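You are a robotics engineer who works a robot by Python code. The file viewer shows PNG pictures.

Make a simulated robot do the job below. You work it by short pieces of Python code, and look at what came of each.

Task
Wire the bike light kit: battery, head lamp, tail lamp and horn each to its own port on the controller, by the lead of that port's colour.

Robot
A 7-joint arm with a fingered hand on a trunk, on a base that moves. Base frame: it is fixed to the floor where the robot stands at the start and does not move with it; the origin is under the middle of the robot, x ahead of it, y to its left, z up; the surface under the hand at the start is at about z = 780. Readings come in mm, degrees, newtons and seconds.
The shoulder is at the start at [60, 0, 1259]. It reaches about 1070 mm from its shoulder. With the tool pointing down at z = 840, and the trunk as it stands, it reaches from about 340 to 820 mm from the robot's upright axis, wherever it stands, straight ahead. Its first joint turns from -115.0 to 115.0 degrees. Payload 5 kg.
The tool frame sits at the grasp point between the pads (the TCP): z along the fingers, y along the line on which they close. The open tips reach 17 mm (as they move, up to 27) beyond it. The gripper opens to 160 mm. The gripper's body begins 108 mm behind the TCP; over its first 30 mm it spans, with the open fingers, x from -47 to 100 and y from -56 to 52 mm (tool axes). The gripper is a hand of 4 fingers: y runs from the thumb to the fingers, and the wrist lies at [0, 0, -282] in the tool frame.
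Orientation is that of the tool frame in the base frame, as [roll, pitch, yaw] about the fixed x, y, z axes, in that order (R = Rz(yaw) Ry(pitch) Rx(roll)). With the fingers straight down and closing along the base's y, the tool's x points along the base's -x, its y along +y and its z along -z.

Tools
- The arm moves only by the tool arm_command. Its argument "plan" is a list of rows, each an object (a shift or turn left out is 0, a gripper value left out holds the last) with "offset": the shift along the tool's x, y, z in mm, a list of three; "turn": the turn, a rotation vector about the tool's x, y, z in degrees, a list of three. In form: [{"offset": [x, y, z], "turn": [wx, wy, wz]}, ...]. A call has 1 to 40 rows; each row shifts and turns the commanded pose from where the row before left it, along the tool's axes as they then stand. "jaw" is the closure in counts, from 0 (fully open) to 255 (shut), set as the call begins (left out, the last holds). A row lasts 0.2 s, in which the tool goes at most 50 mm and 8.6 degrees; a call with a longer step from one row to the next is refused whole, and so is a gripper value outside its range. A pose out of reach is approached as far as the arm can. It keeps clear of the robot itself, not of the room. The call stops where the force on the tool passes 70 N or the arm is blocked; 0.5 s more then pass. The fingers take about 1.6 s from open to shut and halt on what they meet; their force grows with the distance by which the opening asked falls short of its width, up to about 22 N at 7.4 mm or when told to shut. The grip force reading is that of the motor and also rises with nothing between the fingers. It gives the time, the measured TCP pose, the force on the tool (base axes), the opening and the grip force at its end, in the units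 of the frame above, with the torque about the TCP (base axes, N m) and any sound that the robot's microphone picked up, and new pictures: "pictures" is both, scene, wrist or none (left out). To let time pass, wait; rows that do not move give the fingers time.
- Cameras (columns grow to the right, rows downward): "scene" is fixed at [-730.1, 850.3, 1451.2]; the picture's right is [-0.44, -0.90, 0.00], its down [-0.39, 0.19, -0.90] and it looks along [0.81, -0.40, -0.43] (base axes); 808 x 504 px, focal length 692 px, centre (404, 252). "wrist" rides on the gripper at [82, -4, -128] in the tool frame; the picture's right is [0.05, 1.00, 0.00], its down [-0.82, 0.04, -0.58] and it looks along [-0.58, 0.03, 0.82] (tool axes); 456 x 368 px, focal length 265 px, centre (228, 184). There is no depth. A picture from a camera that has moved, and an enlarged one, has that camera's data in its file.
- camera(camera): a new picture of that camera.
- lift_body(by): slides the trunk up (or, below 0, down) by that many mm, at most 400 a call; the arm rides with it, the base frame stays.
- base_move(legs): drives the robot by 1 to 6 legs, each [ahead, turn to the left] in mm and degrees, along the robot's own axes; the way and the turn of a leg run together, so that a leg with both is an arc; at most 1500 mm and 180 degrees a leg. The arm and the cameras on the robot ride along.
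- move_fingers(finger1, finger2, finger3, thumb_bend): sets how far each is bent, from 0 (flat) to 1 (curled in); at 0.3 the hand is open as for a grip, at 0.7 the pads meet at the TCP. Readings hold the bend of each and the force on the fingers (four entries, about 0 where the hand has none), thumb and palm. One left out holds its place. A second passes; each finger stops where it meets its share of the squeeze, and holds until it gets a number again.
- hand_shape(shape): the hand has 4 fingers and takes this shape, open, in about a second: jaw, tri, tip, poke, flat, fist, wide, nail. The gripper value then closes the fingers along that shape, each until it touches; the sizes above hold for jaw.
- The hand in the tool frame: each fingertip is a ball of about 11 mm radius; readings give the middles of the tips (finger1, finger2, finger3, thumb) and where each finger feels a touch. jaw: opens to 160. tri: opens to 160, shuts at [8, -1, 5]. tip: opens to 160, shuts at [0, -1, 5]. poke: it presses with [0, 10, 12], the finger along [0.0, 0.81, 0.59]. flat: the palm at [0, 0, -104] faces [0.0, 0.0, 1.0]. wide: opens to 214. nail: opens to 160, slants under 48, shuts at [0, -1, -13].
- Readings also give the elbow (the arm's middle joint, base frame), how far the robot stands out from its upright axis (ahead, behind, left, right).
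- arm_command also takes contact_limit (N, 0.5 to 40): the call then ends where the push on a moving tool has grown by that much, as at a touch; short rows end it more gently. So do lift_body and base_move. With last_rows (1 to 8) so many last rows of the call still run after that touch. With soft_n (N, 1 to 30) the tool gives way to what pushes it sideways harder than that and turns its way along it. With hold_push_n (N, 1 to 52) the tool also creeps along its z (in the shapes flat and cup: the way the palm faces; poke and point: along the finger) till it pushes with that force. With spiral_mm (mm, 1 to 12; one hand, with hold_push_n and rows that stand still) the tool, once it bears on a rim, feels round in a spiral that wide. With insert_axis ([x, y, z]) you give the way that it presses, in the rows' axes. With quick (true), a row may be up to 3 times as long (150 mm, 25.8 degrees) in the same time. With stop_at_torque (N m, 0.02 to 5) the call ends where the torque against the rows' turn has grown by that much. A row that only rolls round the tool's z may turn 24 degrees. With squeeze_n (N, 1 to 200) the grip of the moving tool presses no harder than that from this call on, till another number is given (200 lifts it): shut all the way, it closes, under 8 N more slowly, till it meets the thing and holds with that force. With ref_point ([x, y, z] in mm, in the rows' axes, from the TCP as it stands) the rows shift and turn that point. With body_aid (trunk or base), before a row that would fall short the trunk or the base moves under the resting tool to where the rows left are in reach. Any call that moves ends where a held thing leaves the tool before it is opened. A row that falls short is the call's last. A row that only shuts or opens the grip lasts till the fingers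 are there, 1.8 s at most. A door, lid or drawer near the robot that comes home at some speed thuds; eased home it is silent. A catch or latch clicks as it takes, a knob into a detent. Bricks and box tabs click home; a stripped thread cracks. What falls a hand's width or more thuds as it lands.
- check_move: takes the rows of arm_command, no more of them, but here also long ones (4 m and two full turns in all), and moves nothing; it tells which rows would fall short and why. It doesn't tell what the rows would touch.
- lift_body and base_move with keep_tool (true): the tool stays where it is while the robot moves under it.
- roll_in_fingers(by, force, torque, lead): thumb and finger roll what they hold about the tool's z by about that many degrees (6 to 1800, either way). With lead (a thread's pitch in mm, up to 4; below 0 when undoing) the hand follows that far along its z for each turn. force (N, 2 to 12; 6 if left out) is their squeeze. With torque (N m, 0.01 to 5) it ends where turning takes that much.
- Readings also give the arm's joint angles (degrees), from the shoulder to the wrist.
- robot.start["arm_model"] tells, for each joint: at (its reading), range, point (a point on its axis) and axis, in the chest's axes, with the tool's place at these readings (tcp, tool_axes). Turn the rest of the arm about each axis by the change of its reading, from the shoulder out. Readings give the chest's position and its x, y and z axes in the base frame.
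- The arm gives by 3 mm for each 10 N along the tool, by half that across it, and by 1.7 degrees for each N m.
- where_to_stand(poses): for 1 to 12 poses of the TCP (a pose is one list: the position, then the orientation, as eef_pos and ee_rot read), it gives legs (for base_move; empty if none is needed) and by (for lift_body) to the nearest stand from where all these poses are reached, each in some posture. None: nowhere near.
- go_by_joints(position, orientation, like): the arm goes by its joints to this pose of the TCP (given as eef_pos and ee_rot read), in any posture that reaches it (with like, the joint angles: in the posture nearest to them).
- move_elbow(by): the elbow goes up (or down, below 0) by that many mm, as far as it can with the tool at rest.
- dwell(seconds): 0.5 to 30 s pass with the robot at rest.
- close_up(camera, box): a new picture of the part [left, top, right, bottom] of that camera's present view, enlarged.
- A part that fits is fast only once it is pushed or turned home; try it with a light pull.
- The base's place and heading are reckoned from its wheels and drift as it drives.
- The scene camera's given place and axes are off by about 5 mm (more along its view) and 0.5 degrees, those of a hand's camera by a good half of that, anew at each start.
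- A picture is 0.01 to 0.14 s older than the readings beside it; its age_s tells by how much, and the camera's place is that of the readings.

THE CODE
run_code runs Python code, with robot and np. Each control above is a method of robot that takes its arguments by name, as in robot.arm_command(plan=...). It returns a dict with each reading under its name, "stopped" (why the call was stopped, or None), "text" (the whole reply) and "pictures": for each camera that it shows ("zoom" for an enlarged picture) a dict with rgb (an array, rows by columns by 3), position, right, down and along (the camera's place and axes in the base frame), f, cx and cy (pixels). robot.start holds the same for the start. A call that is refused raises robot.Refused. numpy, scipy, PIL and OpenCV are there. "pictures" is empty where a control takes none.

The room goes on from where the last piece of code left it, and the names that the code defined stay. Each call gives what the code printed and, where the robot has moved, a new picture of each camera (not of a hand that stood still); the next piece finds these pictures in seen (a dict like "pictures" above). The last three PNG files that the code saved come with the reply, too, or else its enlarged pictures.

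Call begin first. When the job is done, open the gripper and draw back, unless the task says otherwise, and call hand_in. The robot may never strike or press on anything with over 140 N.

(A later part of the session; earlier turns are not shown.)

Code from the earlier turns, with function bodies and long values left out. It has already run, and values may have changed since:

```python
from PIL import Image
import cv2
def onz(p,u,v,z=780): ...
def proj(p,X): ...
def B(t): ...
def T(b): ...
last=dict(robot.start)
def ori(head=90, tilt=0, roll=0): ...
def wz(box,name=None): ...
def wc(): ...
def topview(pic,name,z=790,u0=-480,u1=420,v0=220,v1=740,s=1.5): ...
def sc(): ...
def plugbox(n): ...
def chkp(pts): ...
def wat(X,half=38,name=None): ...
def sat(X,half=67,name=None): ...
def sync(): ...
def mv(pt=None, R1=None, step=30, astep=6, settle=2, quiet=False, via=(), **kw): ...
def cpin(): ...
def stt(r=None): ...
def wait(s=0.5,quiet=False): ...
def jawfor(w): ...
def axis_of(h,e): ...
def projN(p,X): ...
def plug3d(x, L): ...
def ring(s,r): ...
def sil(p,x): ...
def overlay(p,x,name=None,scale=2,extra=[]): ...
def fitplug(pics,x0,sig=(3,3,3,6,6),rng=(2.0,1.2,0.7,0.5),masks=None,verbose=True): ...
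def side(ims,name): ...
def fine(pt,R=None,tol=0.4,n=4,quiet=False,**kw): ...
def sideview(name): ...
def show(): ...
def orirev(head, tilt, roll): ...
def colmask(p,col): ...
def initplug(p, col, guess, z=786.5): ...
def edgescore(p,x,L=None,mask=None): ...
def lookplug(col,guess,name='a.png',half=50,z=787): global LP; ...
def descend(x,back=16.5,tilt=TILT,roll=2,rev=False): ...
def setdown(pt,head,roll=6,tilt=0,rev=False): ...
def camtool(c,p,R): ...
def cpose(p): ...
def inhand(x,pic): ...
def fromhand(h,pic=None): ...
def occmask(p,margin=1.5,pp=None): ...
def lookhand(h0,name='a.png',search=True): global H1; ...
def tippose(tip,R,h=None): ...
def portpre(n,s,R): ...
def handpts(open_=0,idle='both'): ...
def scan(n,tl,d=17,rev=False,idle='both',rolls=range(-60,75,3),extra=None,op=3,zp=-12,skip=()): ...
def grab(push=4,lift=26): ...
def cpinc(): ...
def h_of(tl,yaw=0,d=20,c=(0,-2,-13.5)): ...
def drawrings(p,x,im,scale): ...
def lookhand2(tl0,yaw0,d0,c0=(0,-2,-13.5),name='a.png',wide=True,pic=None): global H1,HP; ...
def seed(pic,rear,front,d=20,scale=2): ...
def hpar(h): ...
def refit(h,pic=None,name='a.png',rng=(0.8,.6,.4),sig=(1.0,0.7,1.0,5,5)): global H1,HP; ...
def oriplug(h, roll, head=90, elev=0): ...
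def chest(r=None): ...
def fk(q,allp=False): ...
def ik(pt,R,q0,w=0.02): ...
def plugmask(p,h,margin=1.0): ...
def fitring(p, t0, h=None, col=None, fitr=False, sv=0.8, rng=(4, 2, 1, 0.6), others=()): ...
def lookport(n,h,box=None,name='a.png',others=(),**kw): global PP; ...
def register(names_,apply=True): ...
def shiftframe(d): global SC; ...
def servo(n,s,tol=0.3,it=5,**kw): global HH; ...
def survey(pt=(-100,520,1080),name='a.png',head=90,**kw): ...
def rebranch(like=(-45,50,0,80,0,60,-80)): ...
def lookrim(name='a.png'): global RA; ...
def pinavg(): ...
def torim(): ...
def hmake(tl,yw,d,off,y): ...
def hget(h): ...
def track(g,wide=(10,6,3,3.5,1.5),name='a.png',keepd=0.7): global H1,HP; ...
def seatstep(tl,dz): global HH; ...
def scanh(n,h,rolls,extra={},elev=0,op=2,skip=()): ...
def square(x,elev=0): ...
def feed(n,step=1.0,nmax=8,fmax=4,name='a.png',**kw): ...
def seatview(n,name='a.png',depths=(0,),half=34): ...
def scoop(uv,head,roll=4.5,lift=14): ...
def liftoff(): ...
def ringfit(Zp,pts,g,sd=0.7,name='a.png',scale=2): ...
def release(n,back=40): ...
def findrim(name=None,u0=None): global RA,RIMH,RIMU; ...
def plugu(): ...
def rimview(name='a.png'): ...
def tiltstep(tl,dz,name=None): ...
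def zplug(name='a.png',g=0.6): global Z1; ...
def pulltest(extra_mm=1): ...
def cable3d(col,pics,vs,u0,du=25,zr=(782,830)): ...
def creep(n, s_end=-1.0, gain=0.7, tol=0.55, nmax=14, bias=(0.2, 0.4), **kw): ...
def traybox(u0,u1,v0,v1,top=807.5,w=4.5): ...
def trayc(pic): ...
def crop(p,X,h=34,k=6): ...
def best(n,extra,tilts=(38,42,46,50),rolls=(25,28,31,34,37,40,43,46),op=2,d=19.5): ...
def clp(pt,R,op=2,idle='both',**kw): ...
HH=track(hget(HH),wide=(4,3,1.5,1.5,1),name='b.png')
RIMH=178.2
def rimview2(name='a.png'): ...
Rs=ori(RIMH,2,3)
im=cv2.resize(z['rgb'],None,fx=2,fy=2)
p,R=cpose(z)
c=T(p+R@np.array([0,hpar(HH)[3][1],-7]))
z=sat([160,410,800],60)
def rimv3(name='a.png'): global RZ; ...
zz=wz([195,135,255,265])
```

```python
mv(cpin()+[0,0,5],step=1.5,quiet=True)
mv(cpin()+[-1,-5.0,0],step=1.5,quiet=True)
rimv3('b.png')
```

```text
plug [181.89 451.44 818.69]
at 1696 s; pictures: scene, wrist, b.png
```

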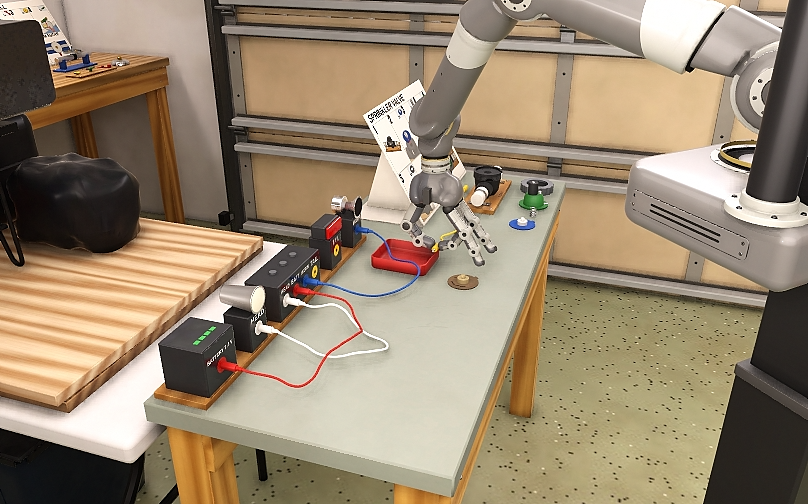

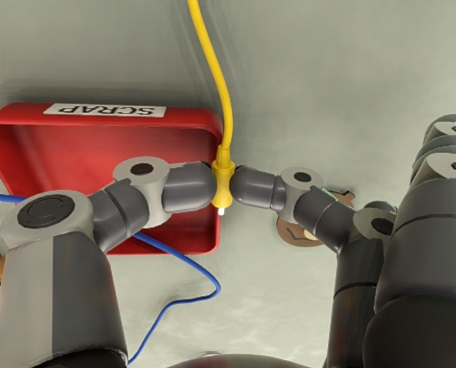

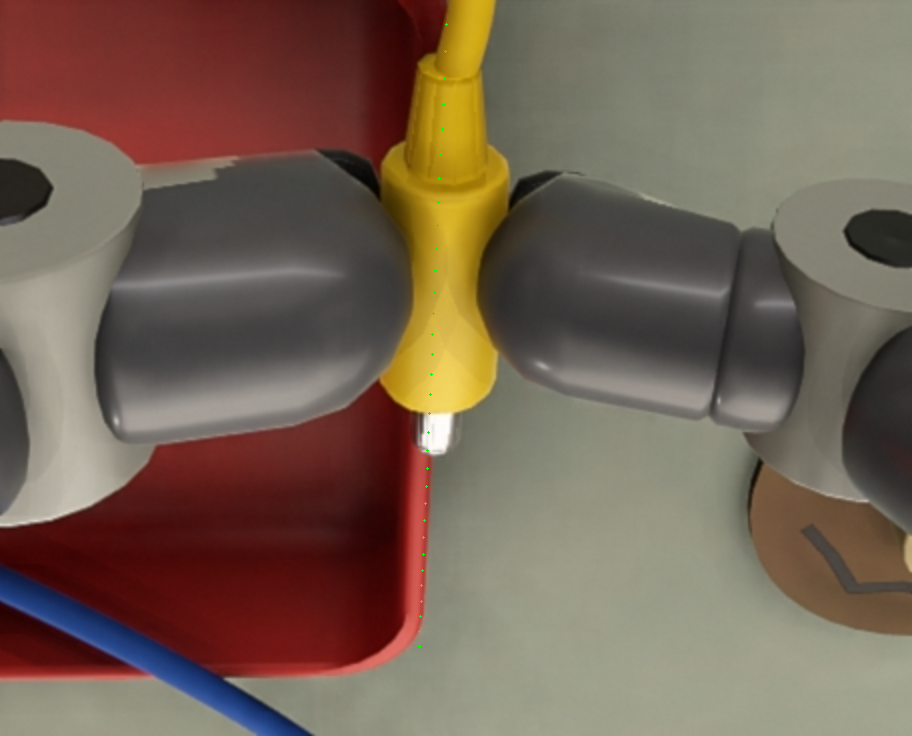

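```python
r=mv(cpin()+[0,0.6,-8],step=1,contact_limit=2.5,settle=0);show()
rimv3('b.png')
```

```text
t 1698.2 pin [182.41 451.96 812.8 ] err [0. 0. 0.] [0. 0. 0.] F [ 0.08 -0.78  1.2 ] w 6.6 gf 5.0 ff [0.0, 4.1, 0.1, 0.0, 3.8, 0.0] STOP: stopped in row 7: the force on the tool changed by as much as was asked; the commanded pose now lies on the row's line, as far along as the tool got {'touch': [None, [0.1, 4.1, -9.8], None, [-0.1, -6.8, -10.1]]}
nail [[30.1, 111.1, -4.0], [-0.1, 12.0, -12.9], [-30.6, 101.2, 1.9], [-1.1, -16.8, -14.5]] w 6.6 gf 5.0 [0.0, 4.1, 0.1, 0.0, 3.8, 0.0] [None, [0.1, 4.1, -9.8], None, [-0.1, -6.8, -10.1]]
plug [182.43 451.18 813.72]
at 1698 s; pictures: scene, wrist, b.png
```

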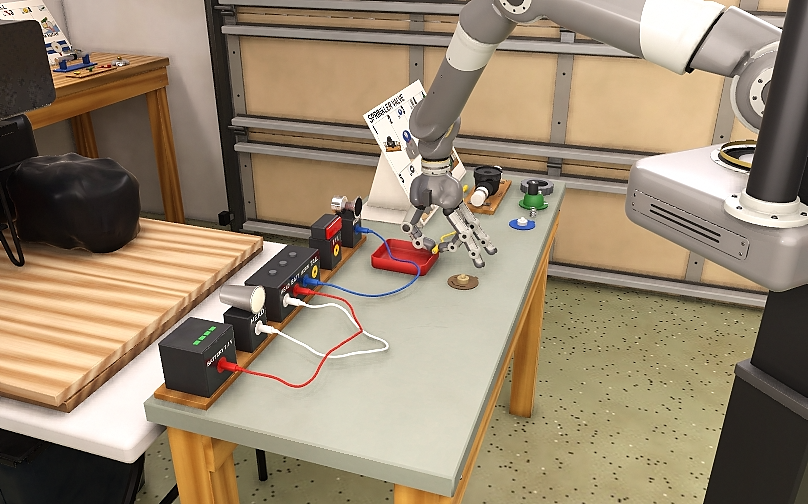

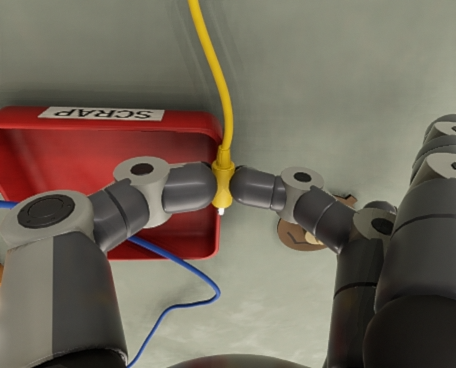

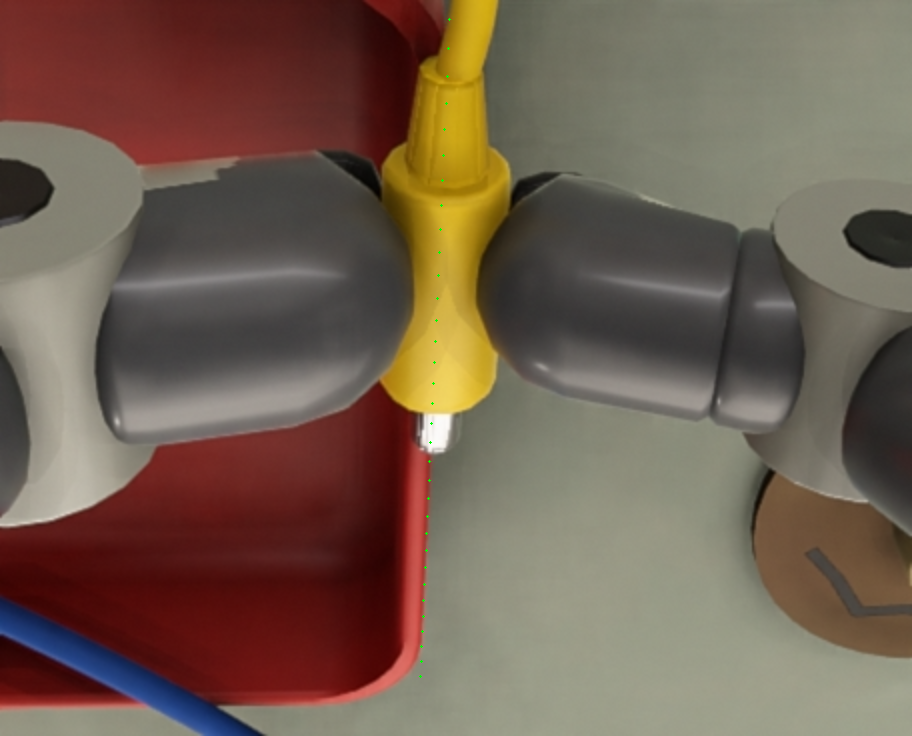

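```python
mv(cpin()+[0,0,3],step=1.5,quiet=True)
mv(cpin()+[0,1.7,0],step=1,quiet=True)
r=mv(cpin()+[0,0,-7],step=1,contact_limit=2.5,settle=0);show()
rimv3('b.png')
```

```text
t 1701.5 pin [182.24 454.08 814.3 ] err [0. 0. 0.] [0. 0. 0.] F [-0.14  0.14  2.1 ] w 6.8 gf 5.2 ff [0.1, 4.3, 0.0, 0.1, 4.2, 0.0] STOP: stopped in row 5: the force on the tool changed by as much as was asked; the commanded pose now lies on the row's line, as far along as the tool got {'touch': [None, [0.2, 3.6, -9.6], None, [0.1, -7.2, -10.5]]}
nail [[30.1, 111.1, -4.0], [0.2, 12.0, -14.1], [-30.6, 101.2, 1.9], [-1.1, -16.8, -14.5]] w 6.8 gf 5.2 [0.1, 4.3, 0.0, 0.1, 4.2, 0.0] [None, [0.2, 3.6, -9.6], None, [0.1, -7.2, -10.5]]
plug [182.99 453.79 814.25]
at 1702 s; pictures: scene, wrist, b.png
```

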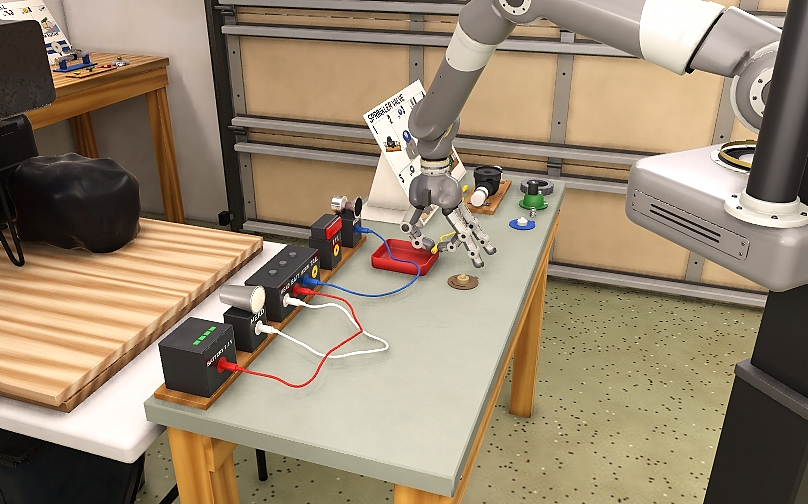

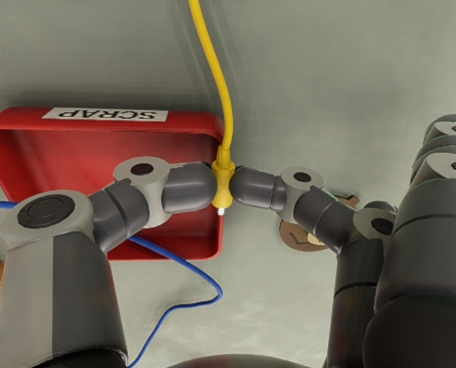

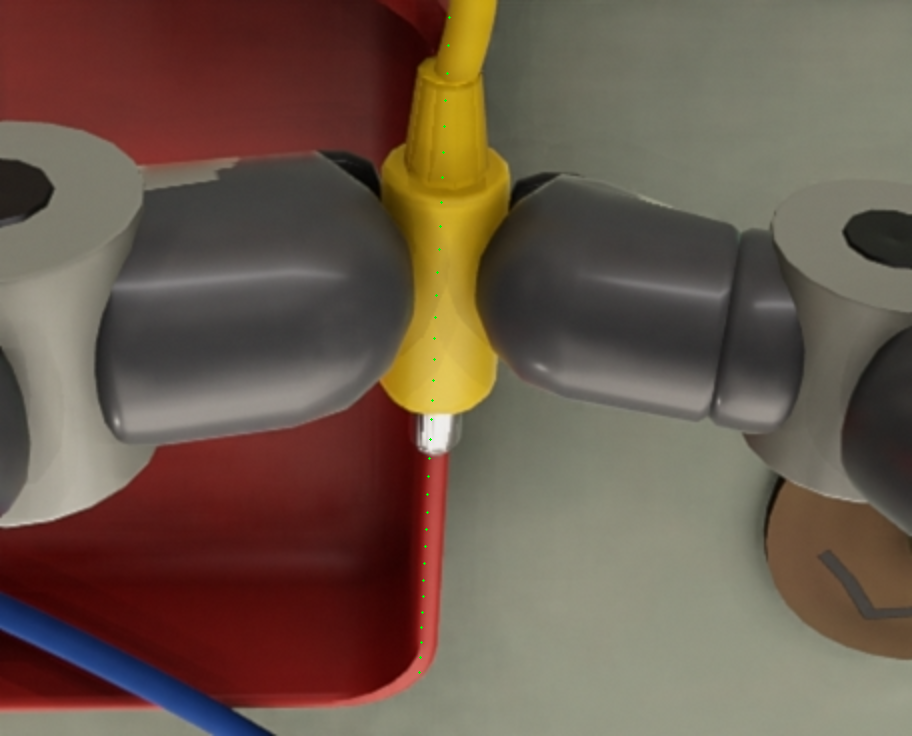

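```python
PIN=np.array([-0.5,-1.5,-13.5]);RH=RIMH
def tiltstep(tl,dz,name=None):
    mv(cpin()+[0,0,dz],ori(RH,tl,max(3.2,min(7,tl/5))),step=0.7,astep=2,settle=3,quiet=True)
    print('tl',tl,'F',T(last['mean force']),'w',last['grip_width'],'pin',pinavg(),'cmd',cpin(),'touch',last.get('touch'),last['finger forces'])
    if name:
        z=wz([183,140,267,222]);im=cv2.resize(z['rgb'],None,fx=2,fy=2,interpolation=cv2.INTER_CUBIC);Image.fromarray((255*(im/255.)**0.75).astype(np.uint8)).save(name)
mv(squeeze_n=2)
tiltstep(12,-2.8);tiltstep(22,-1.2,'b.png')
z=sat([160,410,800],60);Image.fromarray(z['rgb']).save('c.png')
```

```text
t 1702.6 pin [182.87 453.4  820.3 ] err [ 0.93 -1.05 -0.5 ] [0. 0. 0.] F [ 0.35 -0.07  1.  ] w 6.6 gf 2.3 ff [0.0, 2.3, 0.0, 0.1, 3.2, 0.0]  {'touch': [None, [-0.5, 2.7, -10.1], None, [-0.9, -7.1, -9.9]]}
tl 12 F [0.07 0.2  4.39] w 7.0 pin [183.24 453.6  820.31] cmd [181.94 454.45 818.  ] touch [None, [-0.2, 4.1, -9.6], None, [0.9, -7.1, -11.3]] [0.0, 3.7, 0.0, 0.1, 3.9, 0.1]
tl 22 F [ 0.48 -0.19  5.89] w 7.0 pin [182.78 454.11 818.95] cmd [181.94 454.45 816.8 ] touch [None, [1.3, 4.1, -10.6], None, [1.7, -6.9, -11.1]] [0.1, 4.5, 0.0, 0.0, 4.4, 0.0]
at 1706 s; pictures: scene, wrist, b.png, c.png
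```

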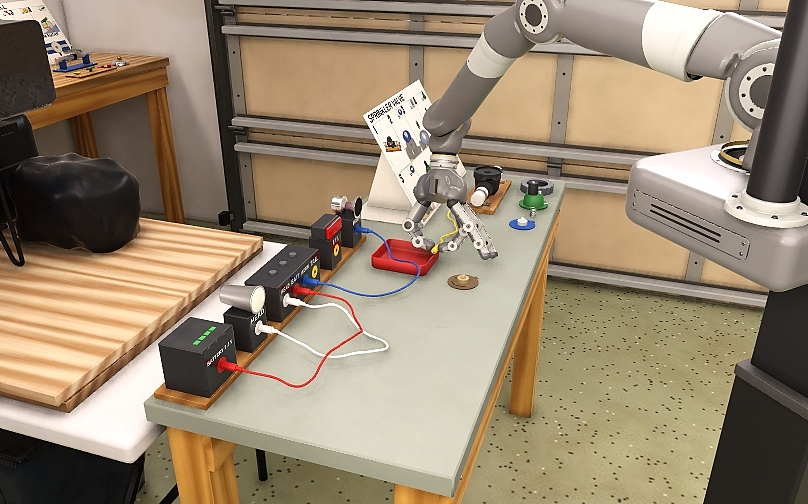

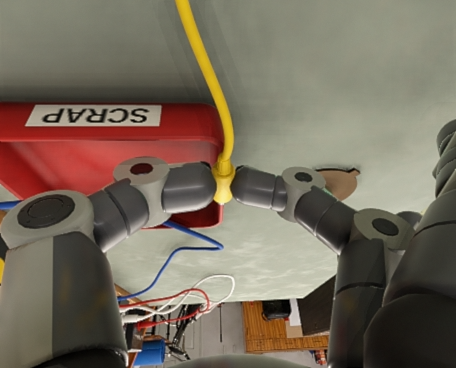

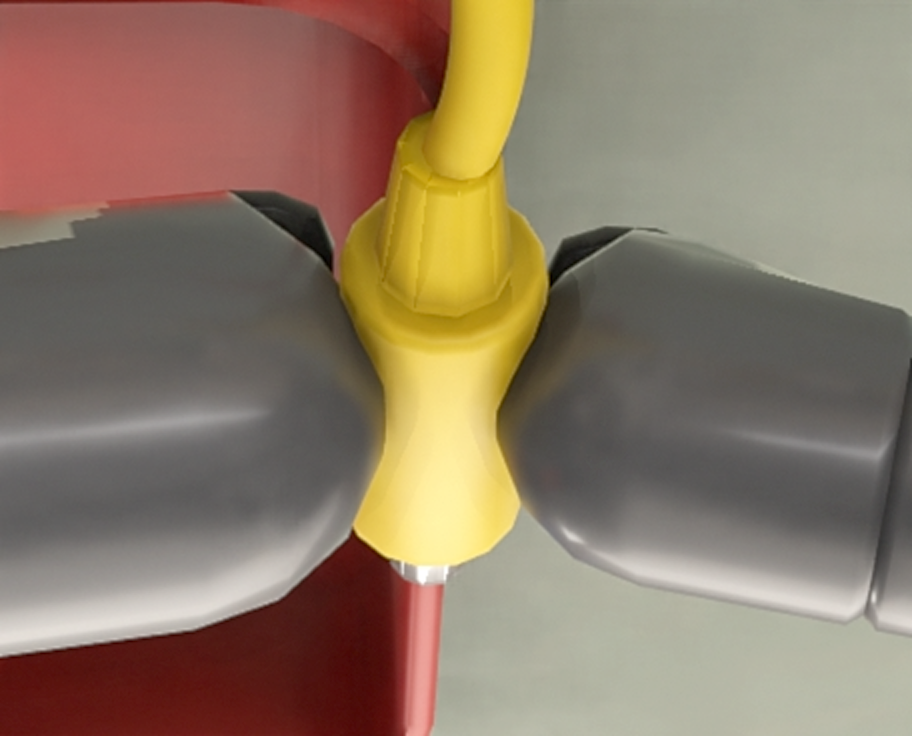

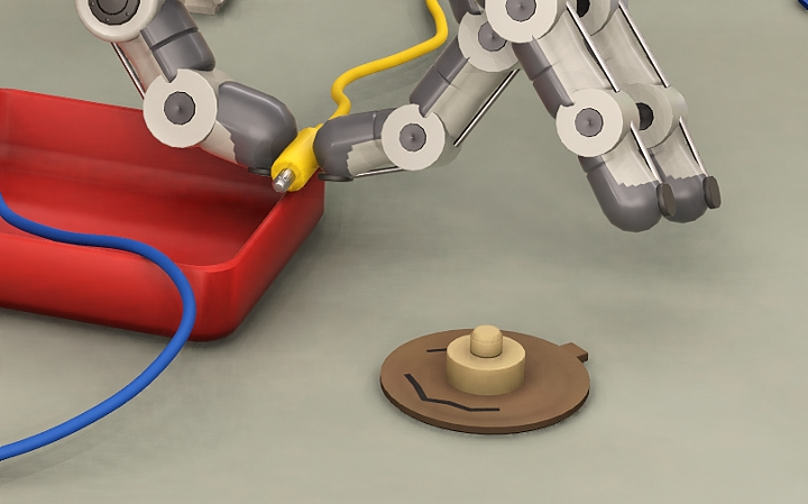

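```python
tiltstep(31,-1.0);tiltstep(38,-1.1,'b.png');tiltstep(41,-1.0,'a.png')
```

```text
tl 31 F [0.68 0.11 7.34] w 7.5 pin [182.93 454.44 817.26] cmd [181.94 454.45 815.8 ] touch [None, [1.6, 5.2, -10.5], None, [1.4, -6.9, -12.2]] [0.0, 5.5, 0.0, 0.1, 4.8, 0.0]
tl 38 F [ 1.29 -0.07  5.  ] w 7.6 pin [182.92 454.49 817.03] cmd [181.94 454.45 814.7 ] touch [None, [0.6, 4.7, -10.6], None, [0.3, -6.8, -13.6]] [0.0, 4.6, 0.0, 0.0, 4.2, 0.1]
tl 41 F [-0.06  0.21  6.  ] w 7.5 pin [184.   454.25 814.24] cmd [181.94 454.45 813.7 ] touch [None, [0.7, 5.1, -12.2], None, [1.1, -6.9, -13.2]] [0.0, 4.1, 0.0, 0.0, 4.5, 0.0]
at 1711 s; pictures: scene, wrist, b.png, a.png
```

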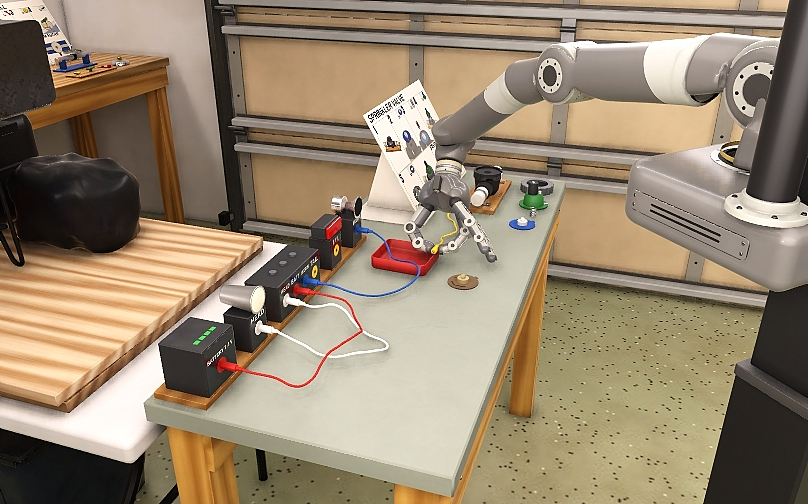

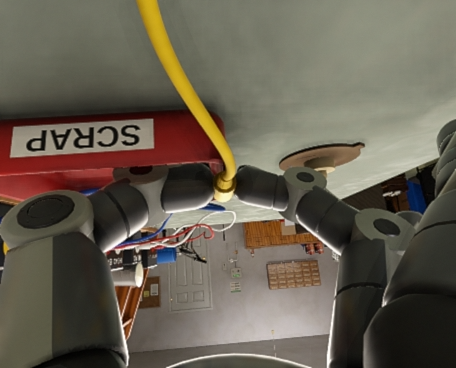

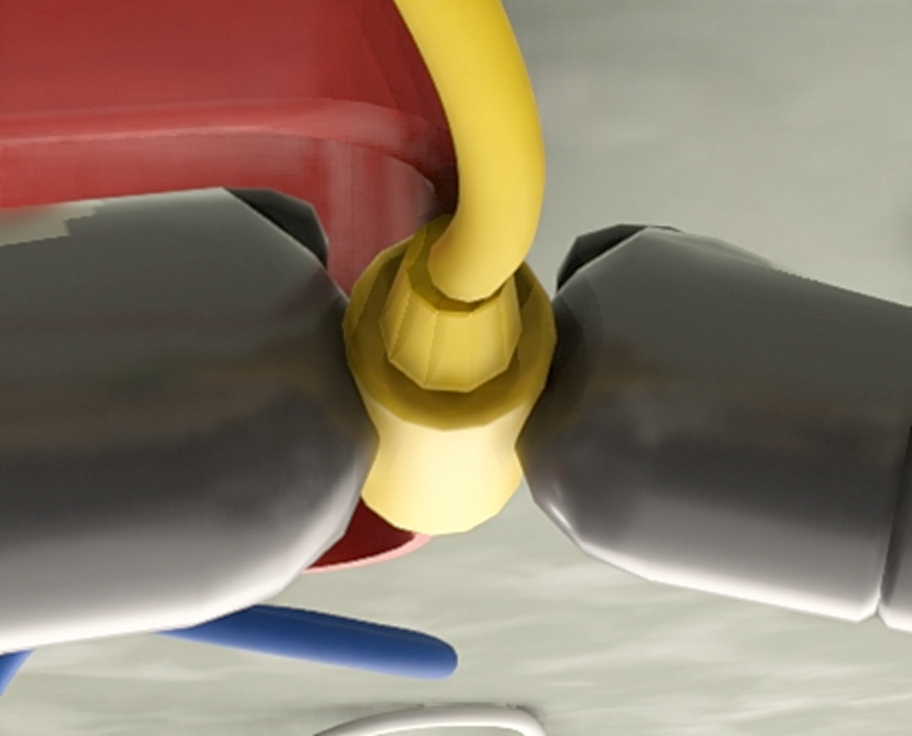

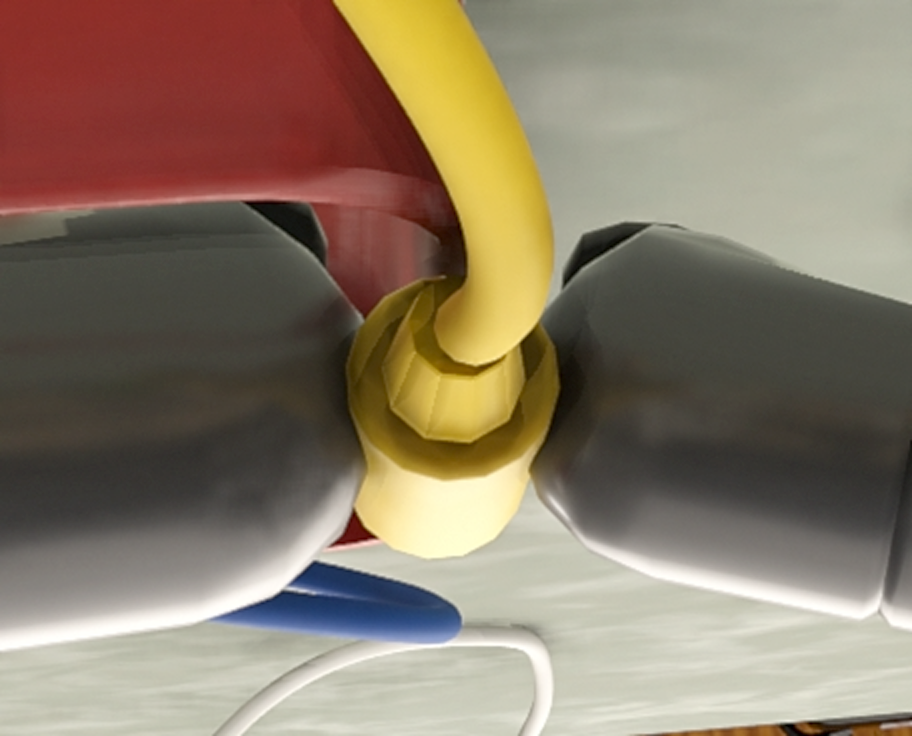

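```python
liftoff()
mv(cpin()+[-5,-20,20])
HH=track([40,0,19,0.5,-0.3],wide=(4,3,0.5,1.5,1),keepd=0.4,name='b.png')
z=sat([330,470,800],110);Image.fromarray(z['rgb']).save('c.png')
for pt,R_ in [([178,434,852],ori(178,41,7)),([140,425,850],ori(178,41,7)),([100,420,850],ori(178,41,7)),([50,420,850],ori(178,41,7)),([0,420,850],ori(178,41,7)),([-30,440,850],ori(150,41,10))]:
    print(pt,clp(pt,R_,2,'both',top=3))
```

```text
nail [[29.6, 101.9, 1.2], [-0.2, 13.0, -11.7], [-29.8, 106.5, 0.3], [-0.5, -17.9, -13.9]] w 6.4 gf 4.8 [0.0, 4.9, 0.0, 0.1, 4.9, 0.0] [None, [0.8, 5.5, -12.1], None, [1.1, -7.3, -12.6]]
nail [[30.1, 100.0, 1.6], [-0.2, 13.0, -11.7], [-30.1, 102.0, 0.9], [-0.5, -17.9, -13.9]] w 6.4 gf 5.2 [0.0, 4.9, 0.0, 0.0, 5.0, 0.1] [None, [-0.5, 3.6, -11.9], None, [1.1, -6.7, -12.8]]
nail [[30.1, 94.3, 4.0], [0.0, 12.0, -12.2], [-29.7, 94.8, 5.5], [0.3, -17.2, -13.9]] w 6.4 gf 10.6 [0.1, 8.9, 0.0, 0.1, 8.9, 0.1] [None, [-0.3, 3.7, -12.1], None, [0.4, -6.8, -13.1]]
nail [[30.0, 95.6, 4.6], [0.0, 12.0, -12.2], [-30.4, 95.6, 4.3], [0.3, -17.2, -13.9]] w 5.5 gf 22.0 [0.0, 19.3, 0.0, 0.0, 19.4, 0.0] [None, [0.2, 4.6, -13.0], None, [-0.1, -6.9, -14.8]]
t 1716.1 pin [178.57 433.6  852.26] err [ 1.6  -0.75 -1.45] [ 0.19  0.04 -0.45] F [0.42 0.57 0.5 ] w 5.5 gf 21.7 ff [0.1, 19.2, 0.0, 0.0, 19.2, 0.0]  {'touch': [None, [-0.2, 5.0, -13.1], None, [-0.1, -7.4, -13.0]]}
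   tilt 41.0 yaw -1.4 d 18.9 off 1.5 y -0.3 tip [-23.43  -0.96   3.74]
[178, 434, 852] [(29.9, 'tray', 'th'), (39.4, 'table', 'f1'), (45.8, 'disc', 'f1')]
[140, 425, 850] [(28.2, 'tray', 'th'), (30.1, 'disc', 'f1'), (36.9, 'disck', 'f1')]
[100, 420, 850] [(28.4, 'tray', 'th'), (32.6, 'disc', 'f1'), (34.4, 'disck', 'f1')]
[50, 420, 850] [(37.4, 'table', 'f1'), (38.3, 'disc', 'f1'), (41.7, 'disck', 'f1')]
[0, 420, 850] [(37.4, 'table', 'f1'), (55.9, 'table', 'th'), (58.1, 'tray', 'cam')]
[-30, 440, 850] [(42.7, 'table', 'f1'), (51.0, 'disck', 'cam'), (54.4, 'table', 'th')]
at 1716 s; pictures: scene, wrist, b.png, c.png
```

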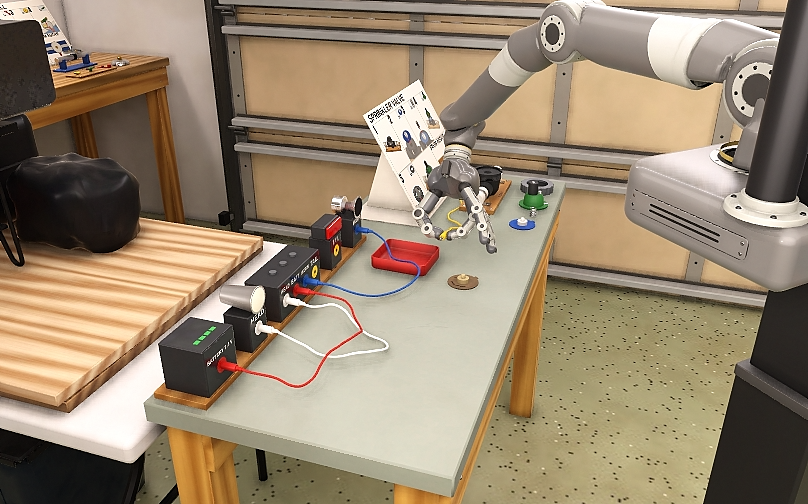

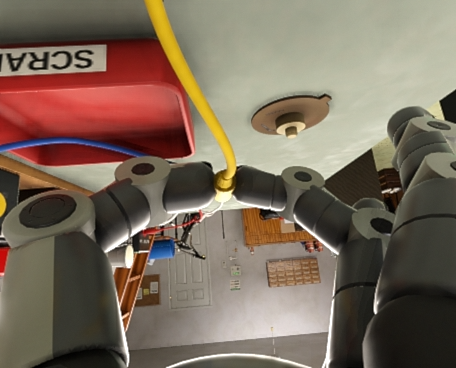

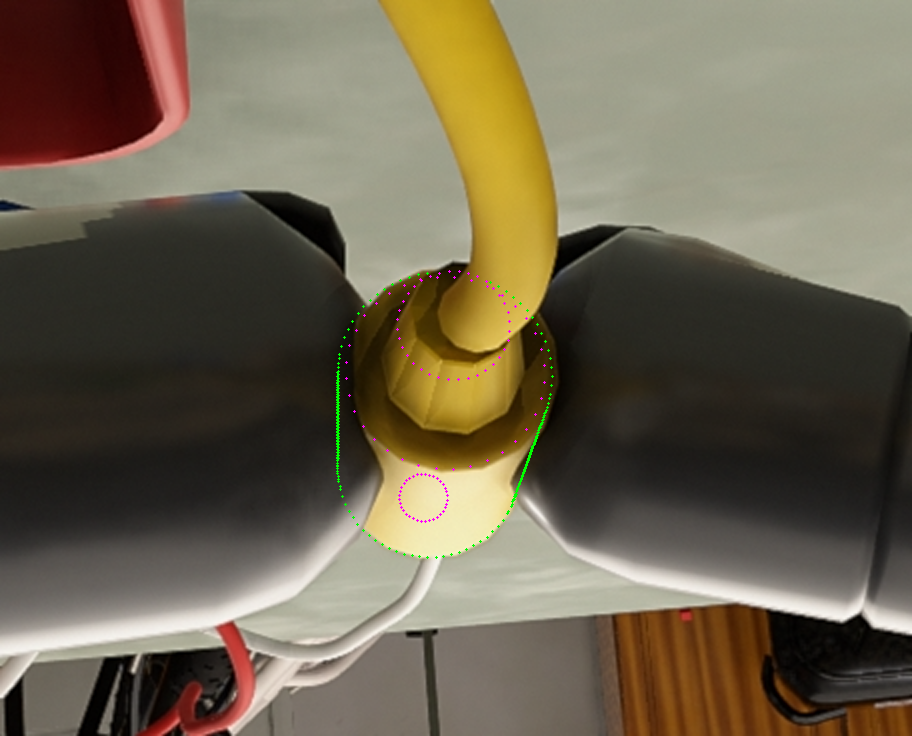

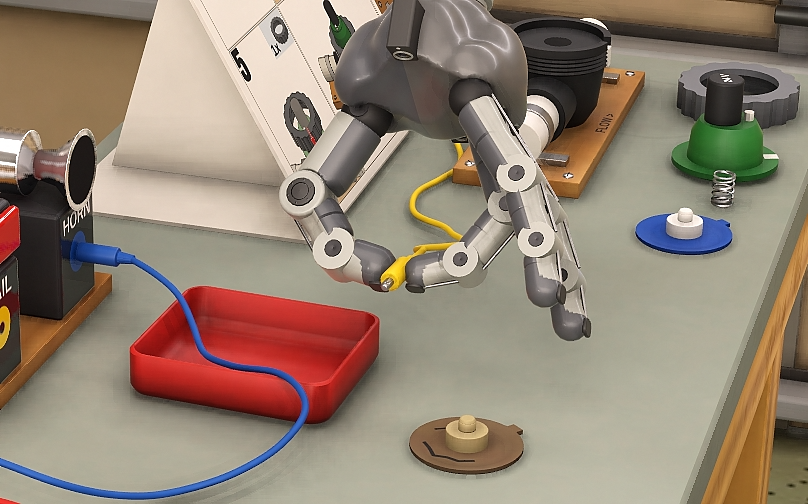

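```python
Rd=ori(178,41,7)
mv([70,424,838],Rd,via=[([150,424,840],Rd)],step=8,contact_limit=4);show()
S1=sc();topview(S1,'a.png',z=783,u0=-120,u1=640,v0=250,v1=650,s=1.6)
z=sat([300,460,790],110);Image.fromarray(z['rgb']).save('b.png')
```

```text
t 1721.1 pin [ 69.48 424.86 837.96] err [-0.53  0.92 -0.04] [ 0.19  0.04 -0.15] F [0.42 0.43 0.7 ] w 5.5 gf 21.7 ff [0.1, 19.1, 0.0, 0.1, 19.1, 0.1]  {'touch': [None, [-0.4, 5.8, -13.2], None, [-0.4, -6.9, -13.5]]}
nail [[30.0, 95.6, 4.6], [0.0, 12.0, -12.2], [-30.4, 95.6, 4.3], [0.3, -17.2, -13.9]] w 5.5 gf 21.7 [0.1, 19.1, 0.0, 0.1, 19.1, 0.1] [None, [-0.4, 5.8, -13.2], None, [-0.4, -6.9, -13.5]]
at 1721 s; pictures: scene, wrist, a.png, b.png
```

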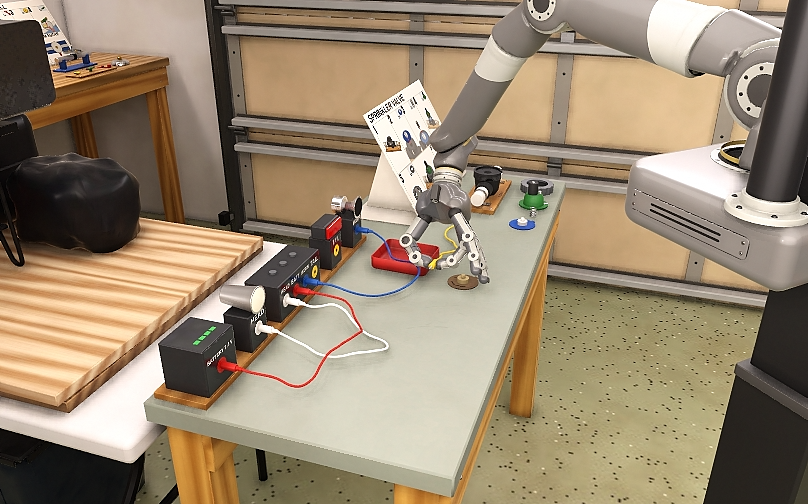

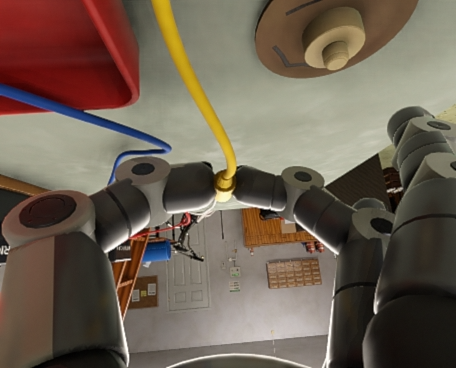

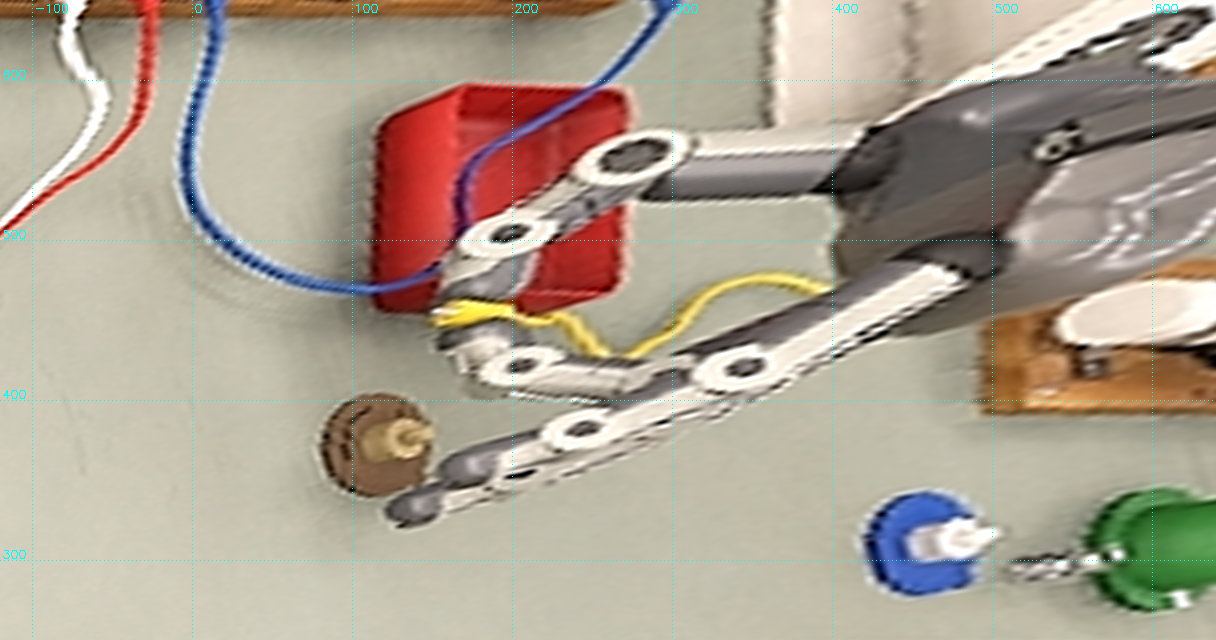

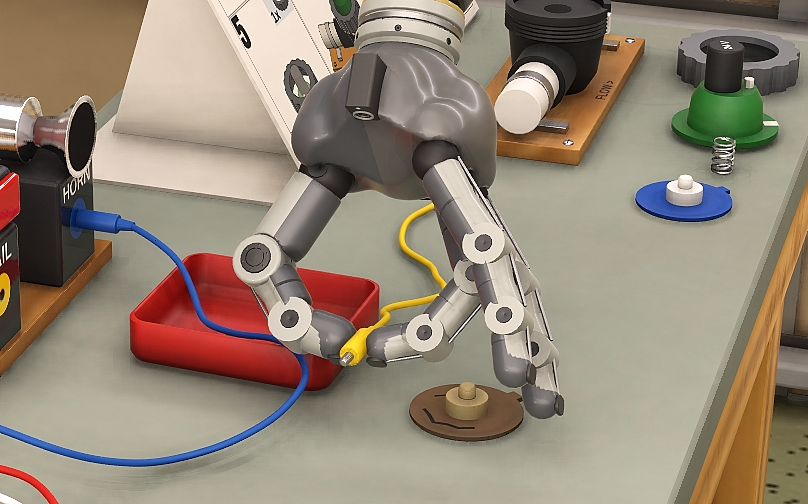

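```python
mv([-40,420,842],Rd,step=8,contact_limit=4);show()
S1=sc();topview(S1,'a.png',z=783,u0=-120,u1=640,v0=250,v1=650,s=1.6)
z=sat([250,450,790],110);Image.fromarray(z['rgb']).save('b.png')
```

```text
t 1726.2 pin [-39.3  420.59 842.65] err [0.69 0.63 0.66] [ 0.12  0.05 -0.08] F [-0.21 -0.21 -0.1 ] w 5.5 gf 22.1 ff [0.1, 19.0, 0.0, 0.0, 19.2, 0.0]  {'touch': [None, [-0.1, 4.8, -13.0], None, [-0.3, -7.1, -14.9]]}
nail [[30.0, 95.6, 4.6], [0.0, 12.0, -12.2], [-30.4, 95.6, 4.3], [0.3, -17.2, -13.9]] w 5.5 gf 22.1 [0.1, 19.0, 0.0, 0.0, 19.2, 0.0] [None, [-0.1, 4.8, -13.0], None, [-0.3, -7.1, -14.9]]
at 1726 s; pictures: scene, wrist, a.png, b.png
```

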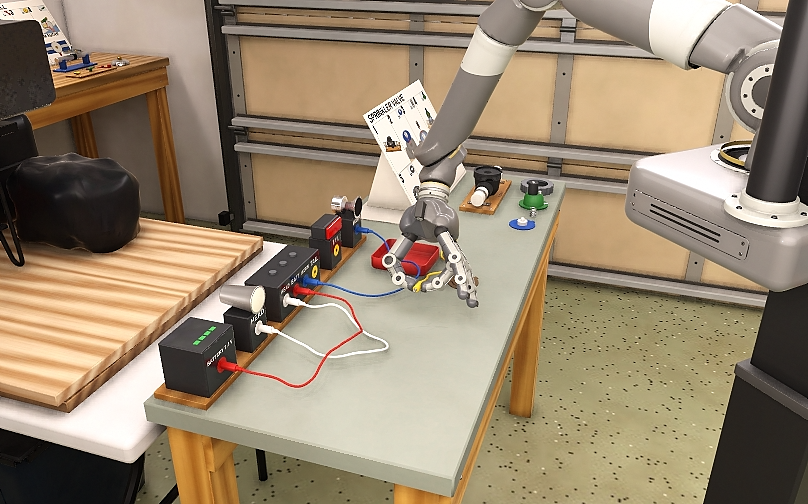

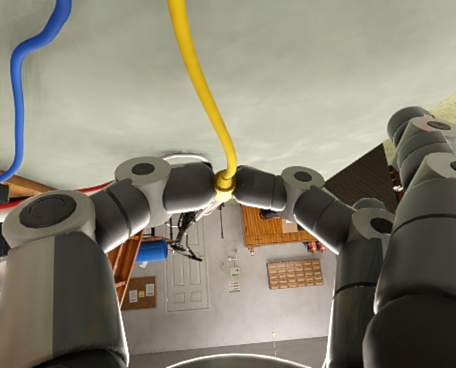

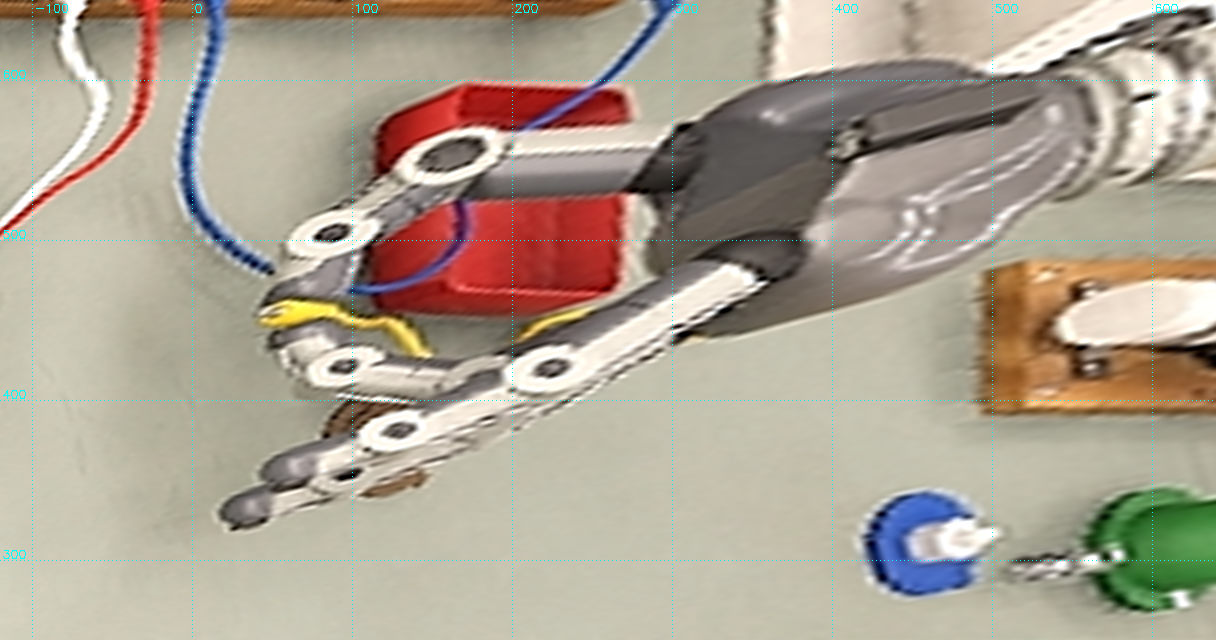

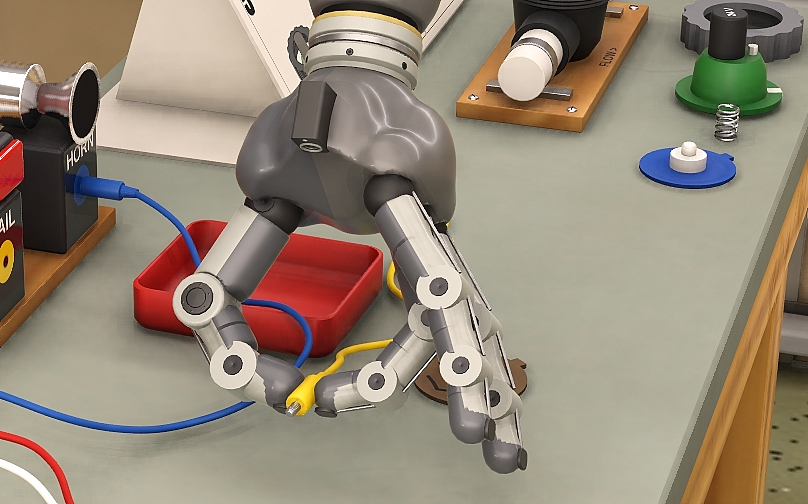

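```python
EX={'pb':plugbox('cb'),'pr':plugbox('cr'),'pw':plugbox('cw')}
scanh('cy',HH,[33,35,37,39,41],extra=EX)
RI=oriplug(HH,38);pre=portpre('cy',45,RI)+[0,0,14]
way=[([-42,445,848],ori(150,41,16)),([-36,485,852],ori(118,41,28)),([pre[0]-3,525,852],RI)]
r=chkp(way+[(pre,RI),(portpre('cy',-12,RI),RI)])
if 'every row' in r['text']:
    mv(way[-1][0],RI,via=way[:-1],step=8,astep=4);show()
    S1=sc();topview(S1,'a.png',z=783,u0=-120,u1=640,v0=250,v1=650,s=1.6)
    z=sat([200,450,790],110);Image.fromarray(z['rgb']).save('b.png')
```

```text
33 [(2.6, 'pb', 'f2'), (4.1, 'ctl', 'f3'), (7.1, 'ctl', 'th'), (7.3, 'board', 'th')]
35 [(3.5, 'pb', 'f2'), (6.4, 'board', 'th'), (6.8, 'ctl', 'f3'), (7.1, 'ctl', 'th')]
37 [(4.5, 'pb', 'f2'), (5.5, 'board', 'th'), (7.1, 'ctl', 'th'), (7.9, 'ctl', 'f2')]
39 [(4.8, 'board', 'th'), (5.4, 'pb', 'f2'), (7.1, 'ctl', 'th'), (7.9, 'ctl', 'f2')]
41 [(4.1, 'board', 'th'), (6.4, 'pb', 'f2'), (7.1, 'ctl', 'th'), (7.9, 'ctl', 'f2')]
8 every row is in reach

t 1731.7 pin [-28.84 525.61 852.59] err [-0.21  0.67  0.64] [ 0.33 -0.04 -0.11] F [ 0.35  0.22 -0.6 ] w 5.5 gf 22.3 ff [0.1, 19.2, 0.0, 0.0, 19.3, 0.0]  {'touch': [None, [-0.3, 4.9, -12.5], None, [-0.7, -6.8, -13.6]]}
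nail [[30.0, 95.6, 4.6], [0.0, 12.0, -12.2], [-30.4, 95.6, 4.3], [0.3, -17.2, -13.9]] w 5.5 gf 22.3 [0.1, 19.2, 0.0, 0.0, 19.3, 0.0] [None, [-0.3, 4.9, -12.5], None, [-0.7, -6.8, -13.6]]
at 1732 s; pictures: scene, wrist, a.png, b.png
```

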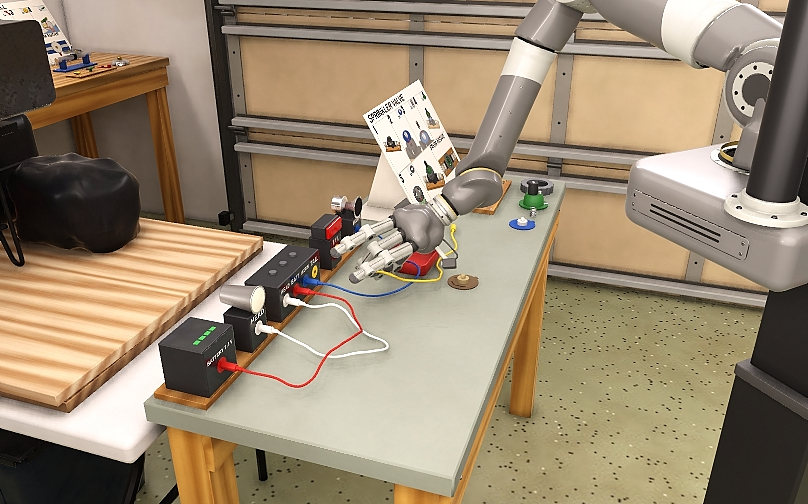

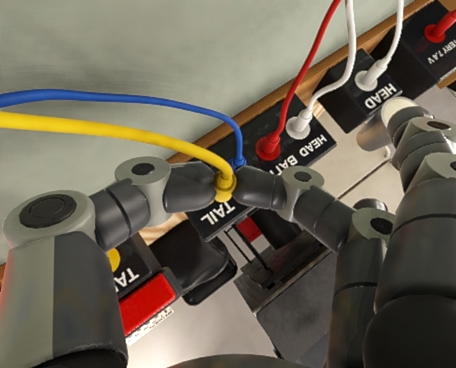

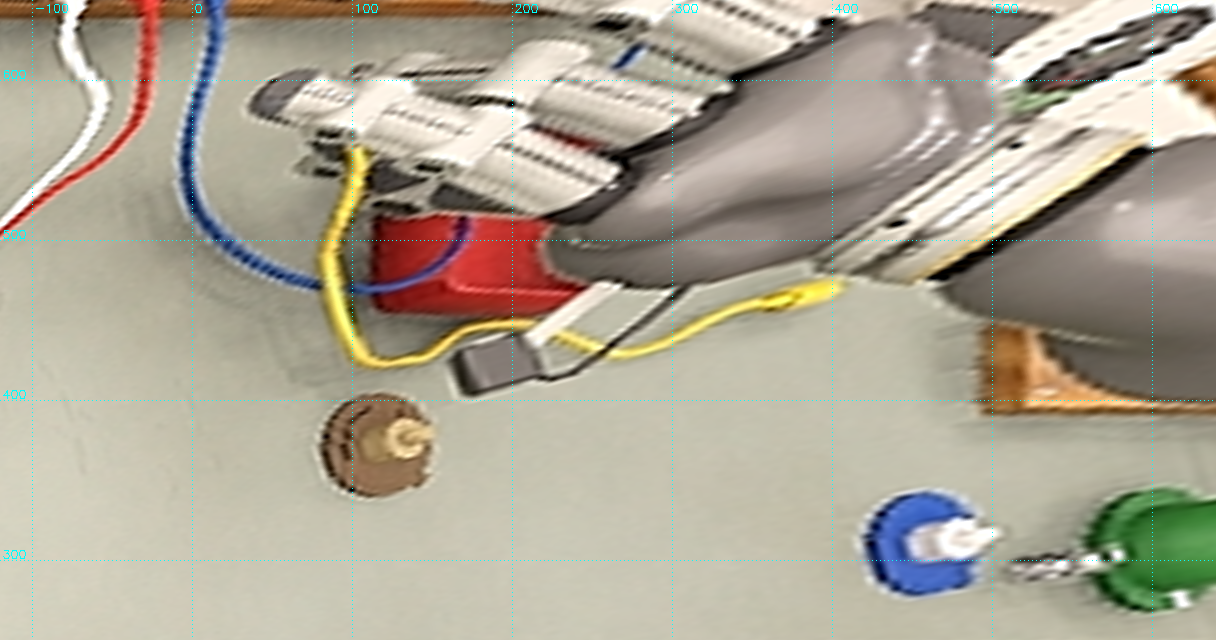

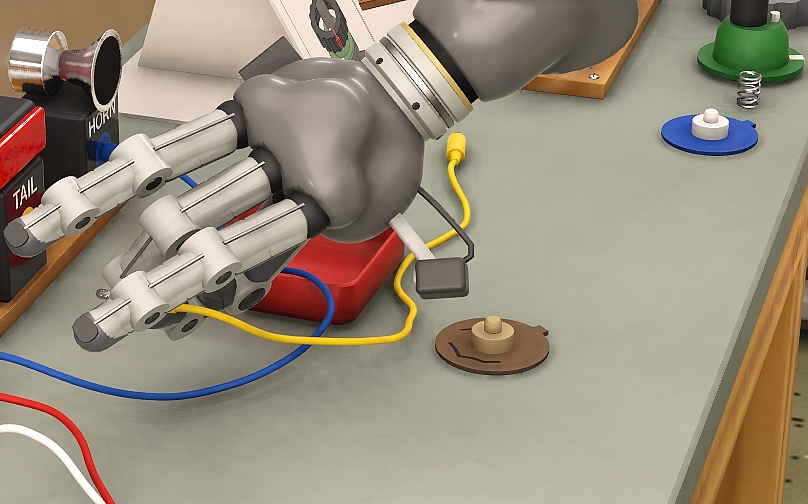

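```python
mv(pre,RI,step=6,contact_limit=3);show()
KW={}
e,t,x=lookport('cy',HH,sv=2.5,name='c.png',**KW)
zplug('a.png',g=0.8)
S1=sc();topview(S1,'b.png',z=783,u0=-120,u1=640,v0=250,v1=650,s=1.6)
```

```text
t 1733.9 pin [-24.72 566.73 843.19] err [0.92 0.4  0.99] [ 0.42 -0.08 -0.11] F [-0.14 -0.28  0.1 ] w 5.5 gf 22.1 ff [0.0, 19.1, 0.1, 0.0, 19.3, 0.0]  {'touch': [None, [0.9, 5.4, -12.9], None, [0.5, -7.2, -13.6]]}
nail [[30.0, 95.6, 4.6], [0.0, 12.0, -12.2], [-30.4, 95.6, 4.3], [0.3, -17.2, -13.9]] w 5.5 gf 22.1 [0.0, 19.1, 0.1, 0.0, 19.3, 0.0] [None, [0.9, 5.4, -12.9], None, [0.5, -7.2, -13.6]]
ring [-26.64 639.88 830.71  12.69] n 25 tip [-24.99 596.   844.97] head 90.0 elev 0.3 ring-tip [ -1.65  43.88 -14.26]
at 1734 s; pictures: scene, wrist, c.png, a.png, b.png
```

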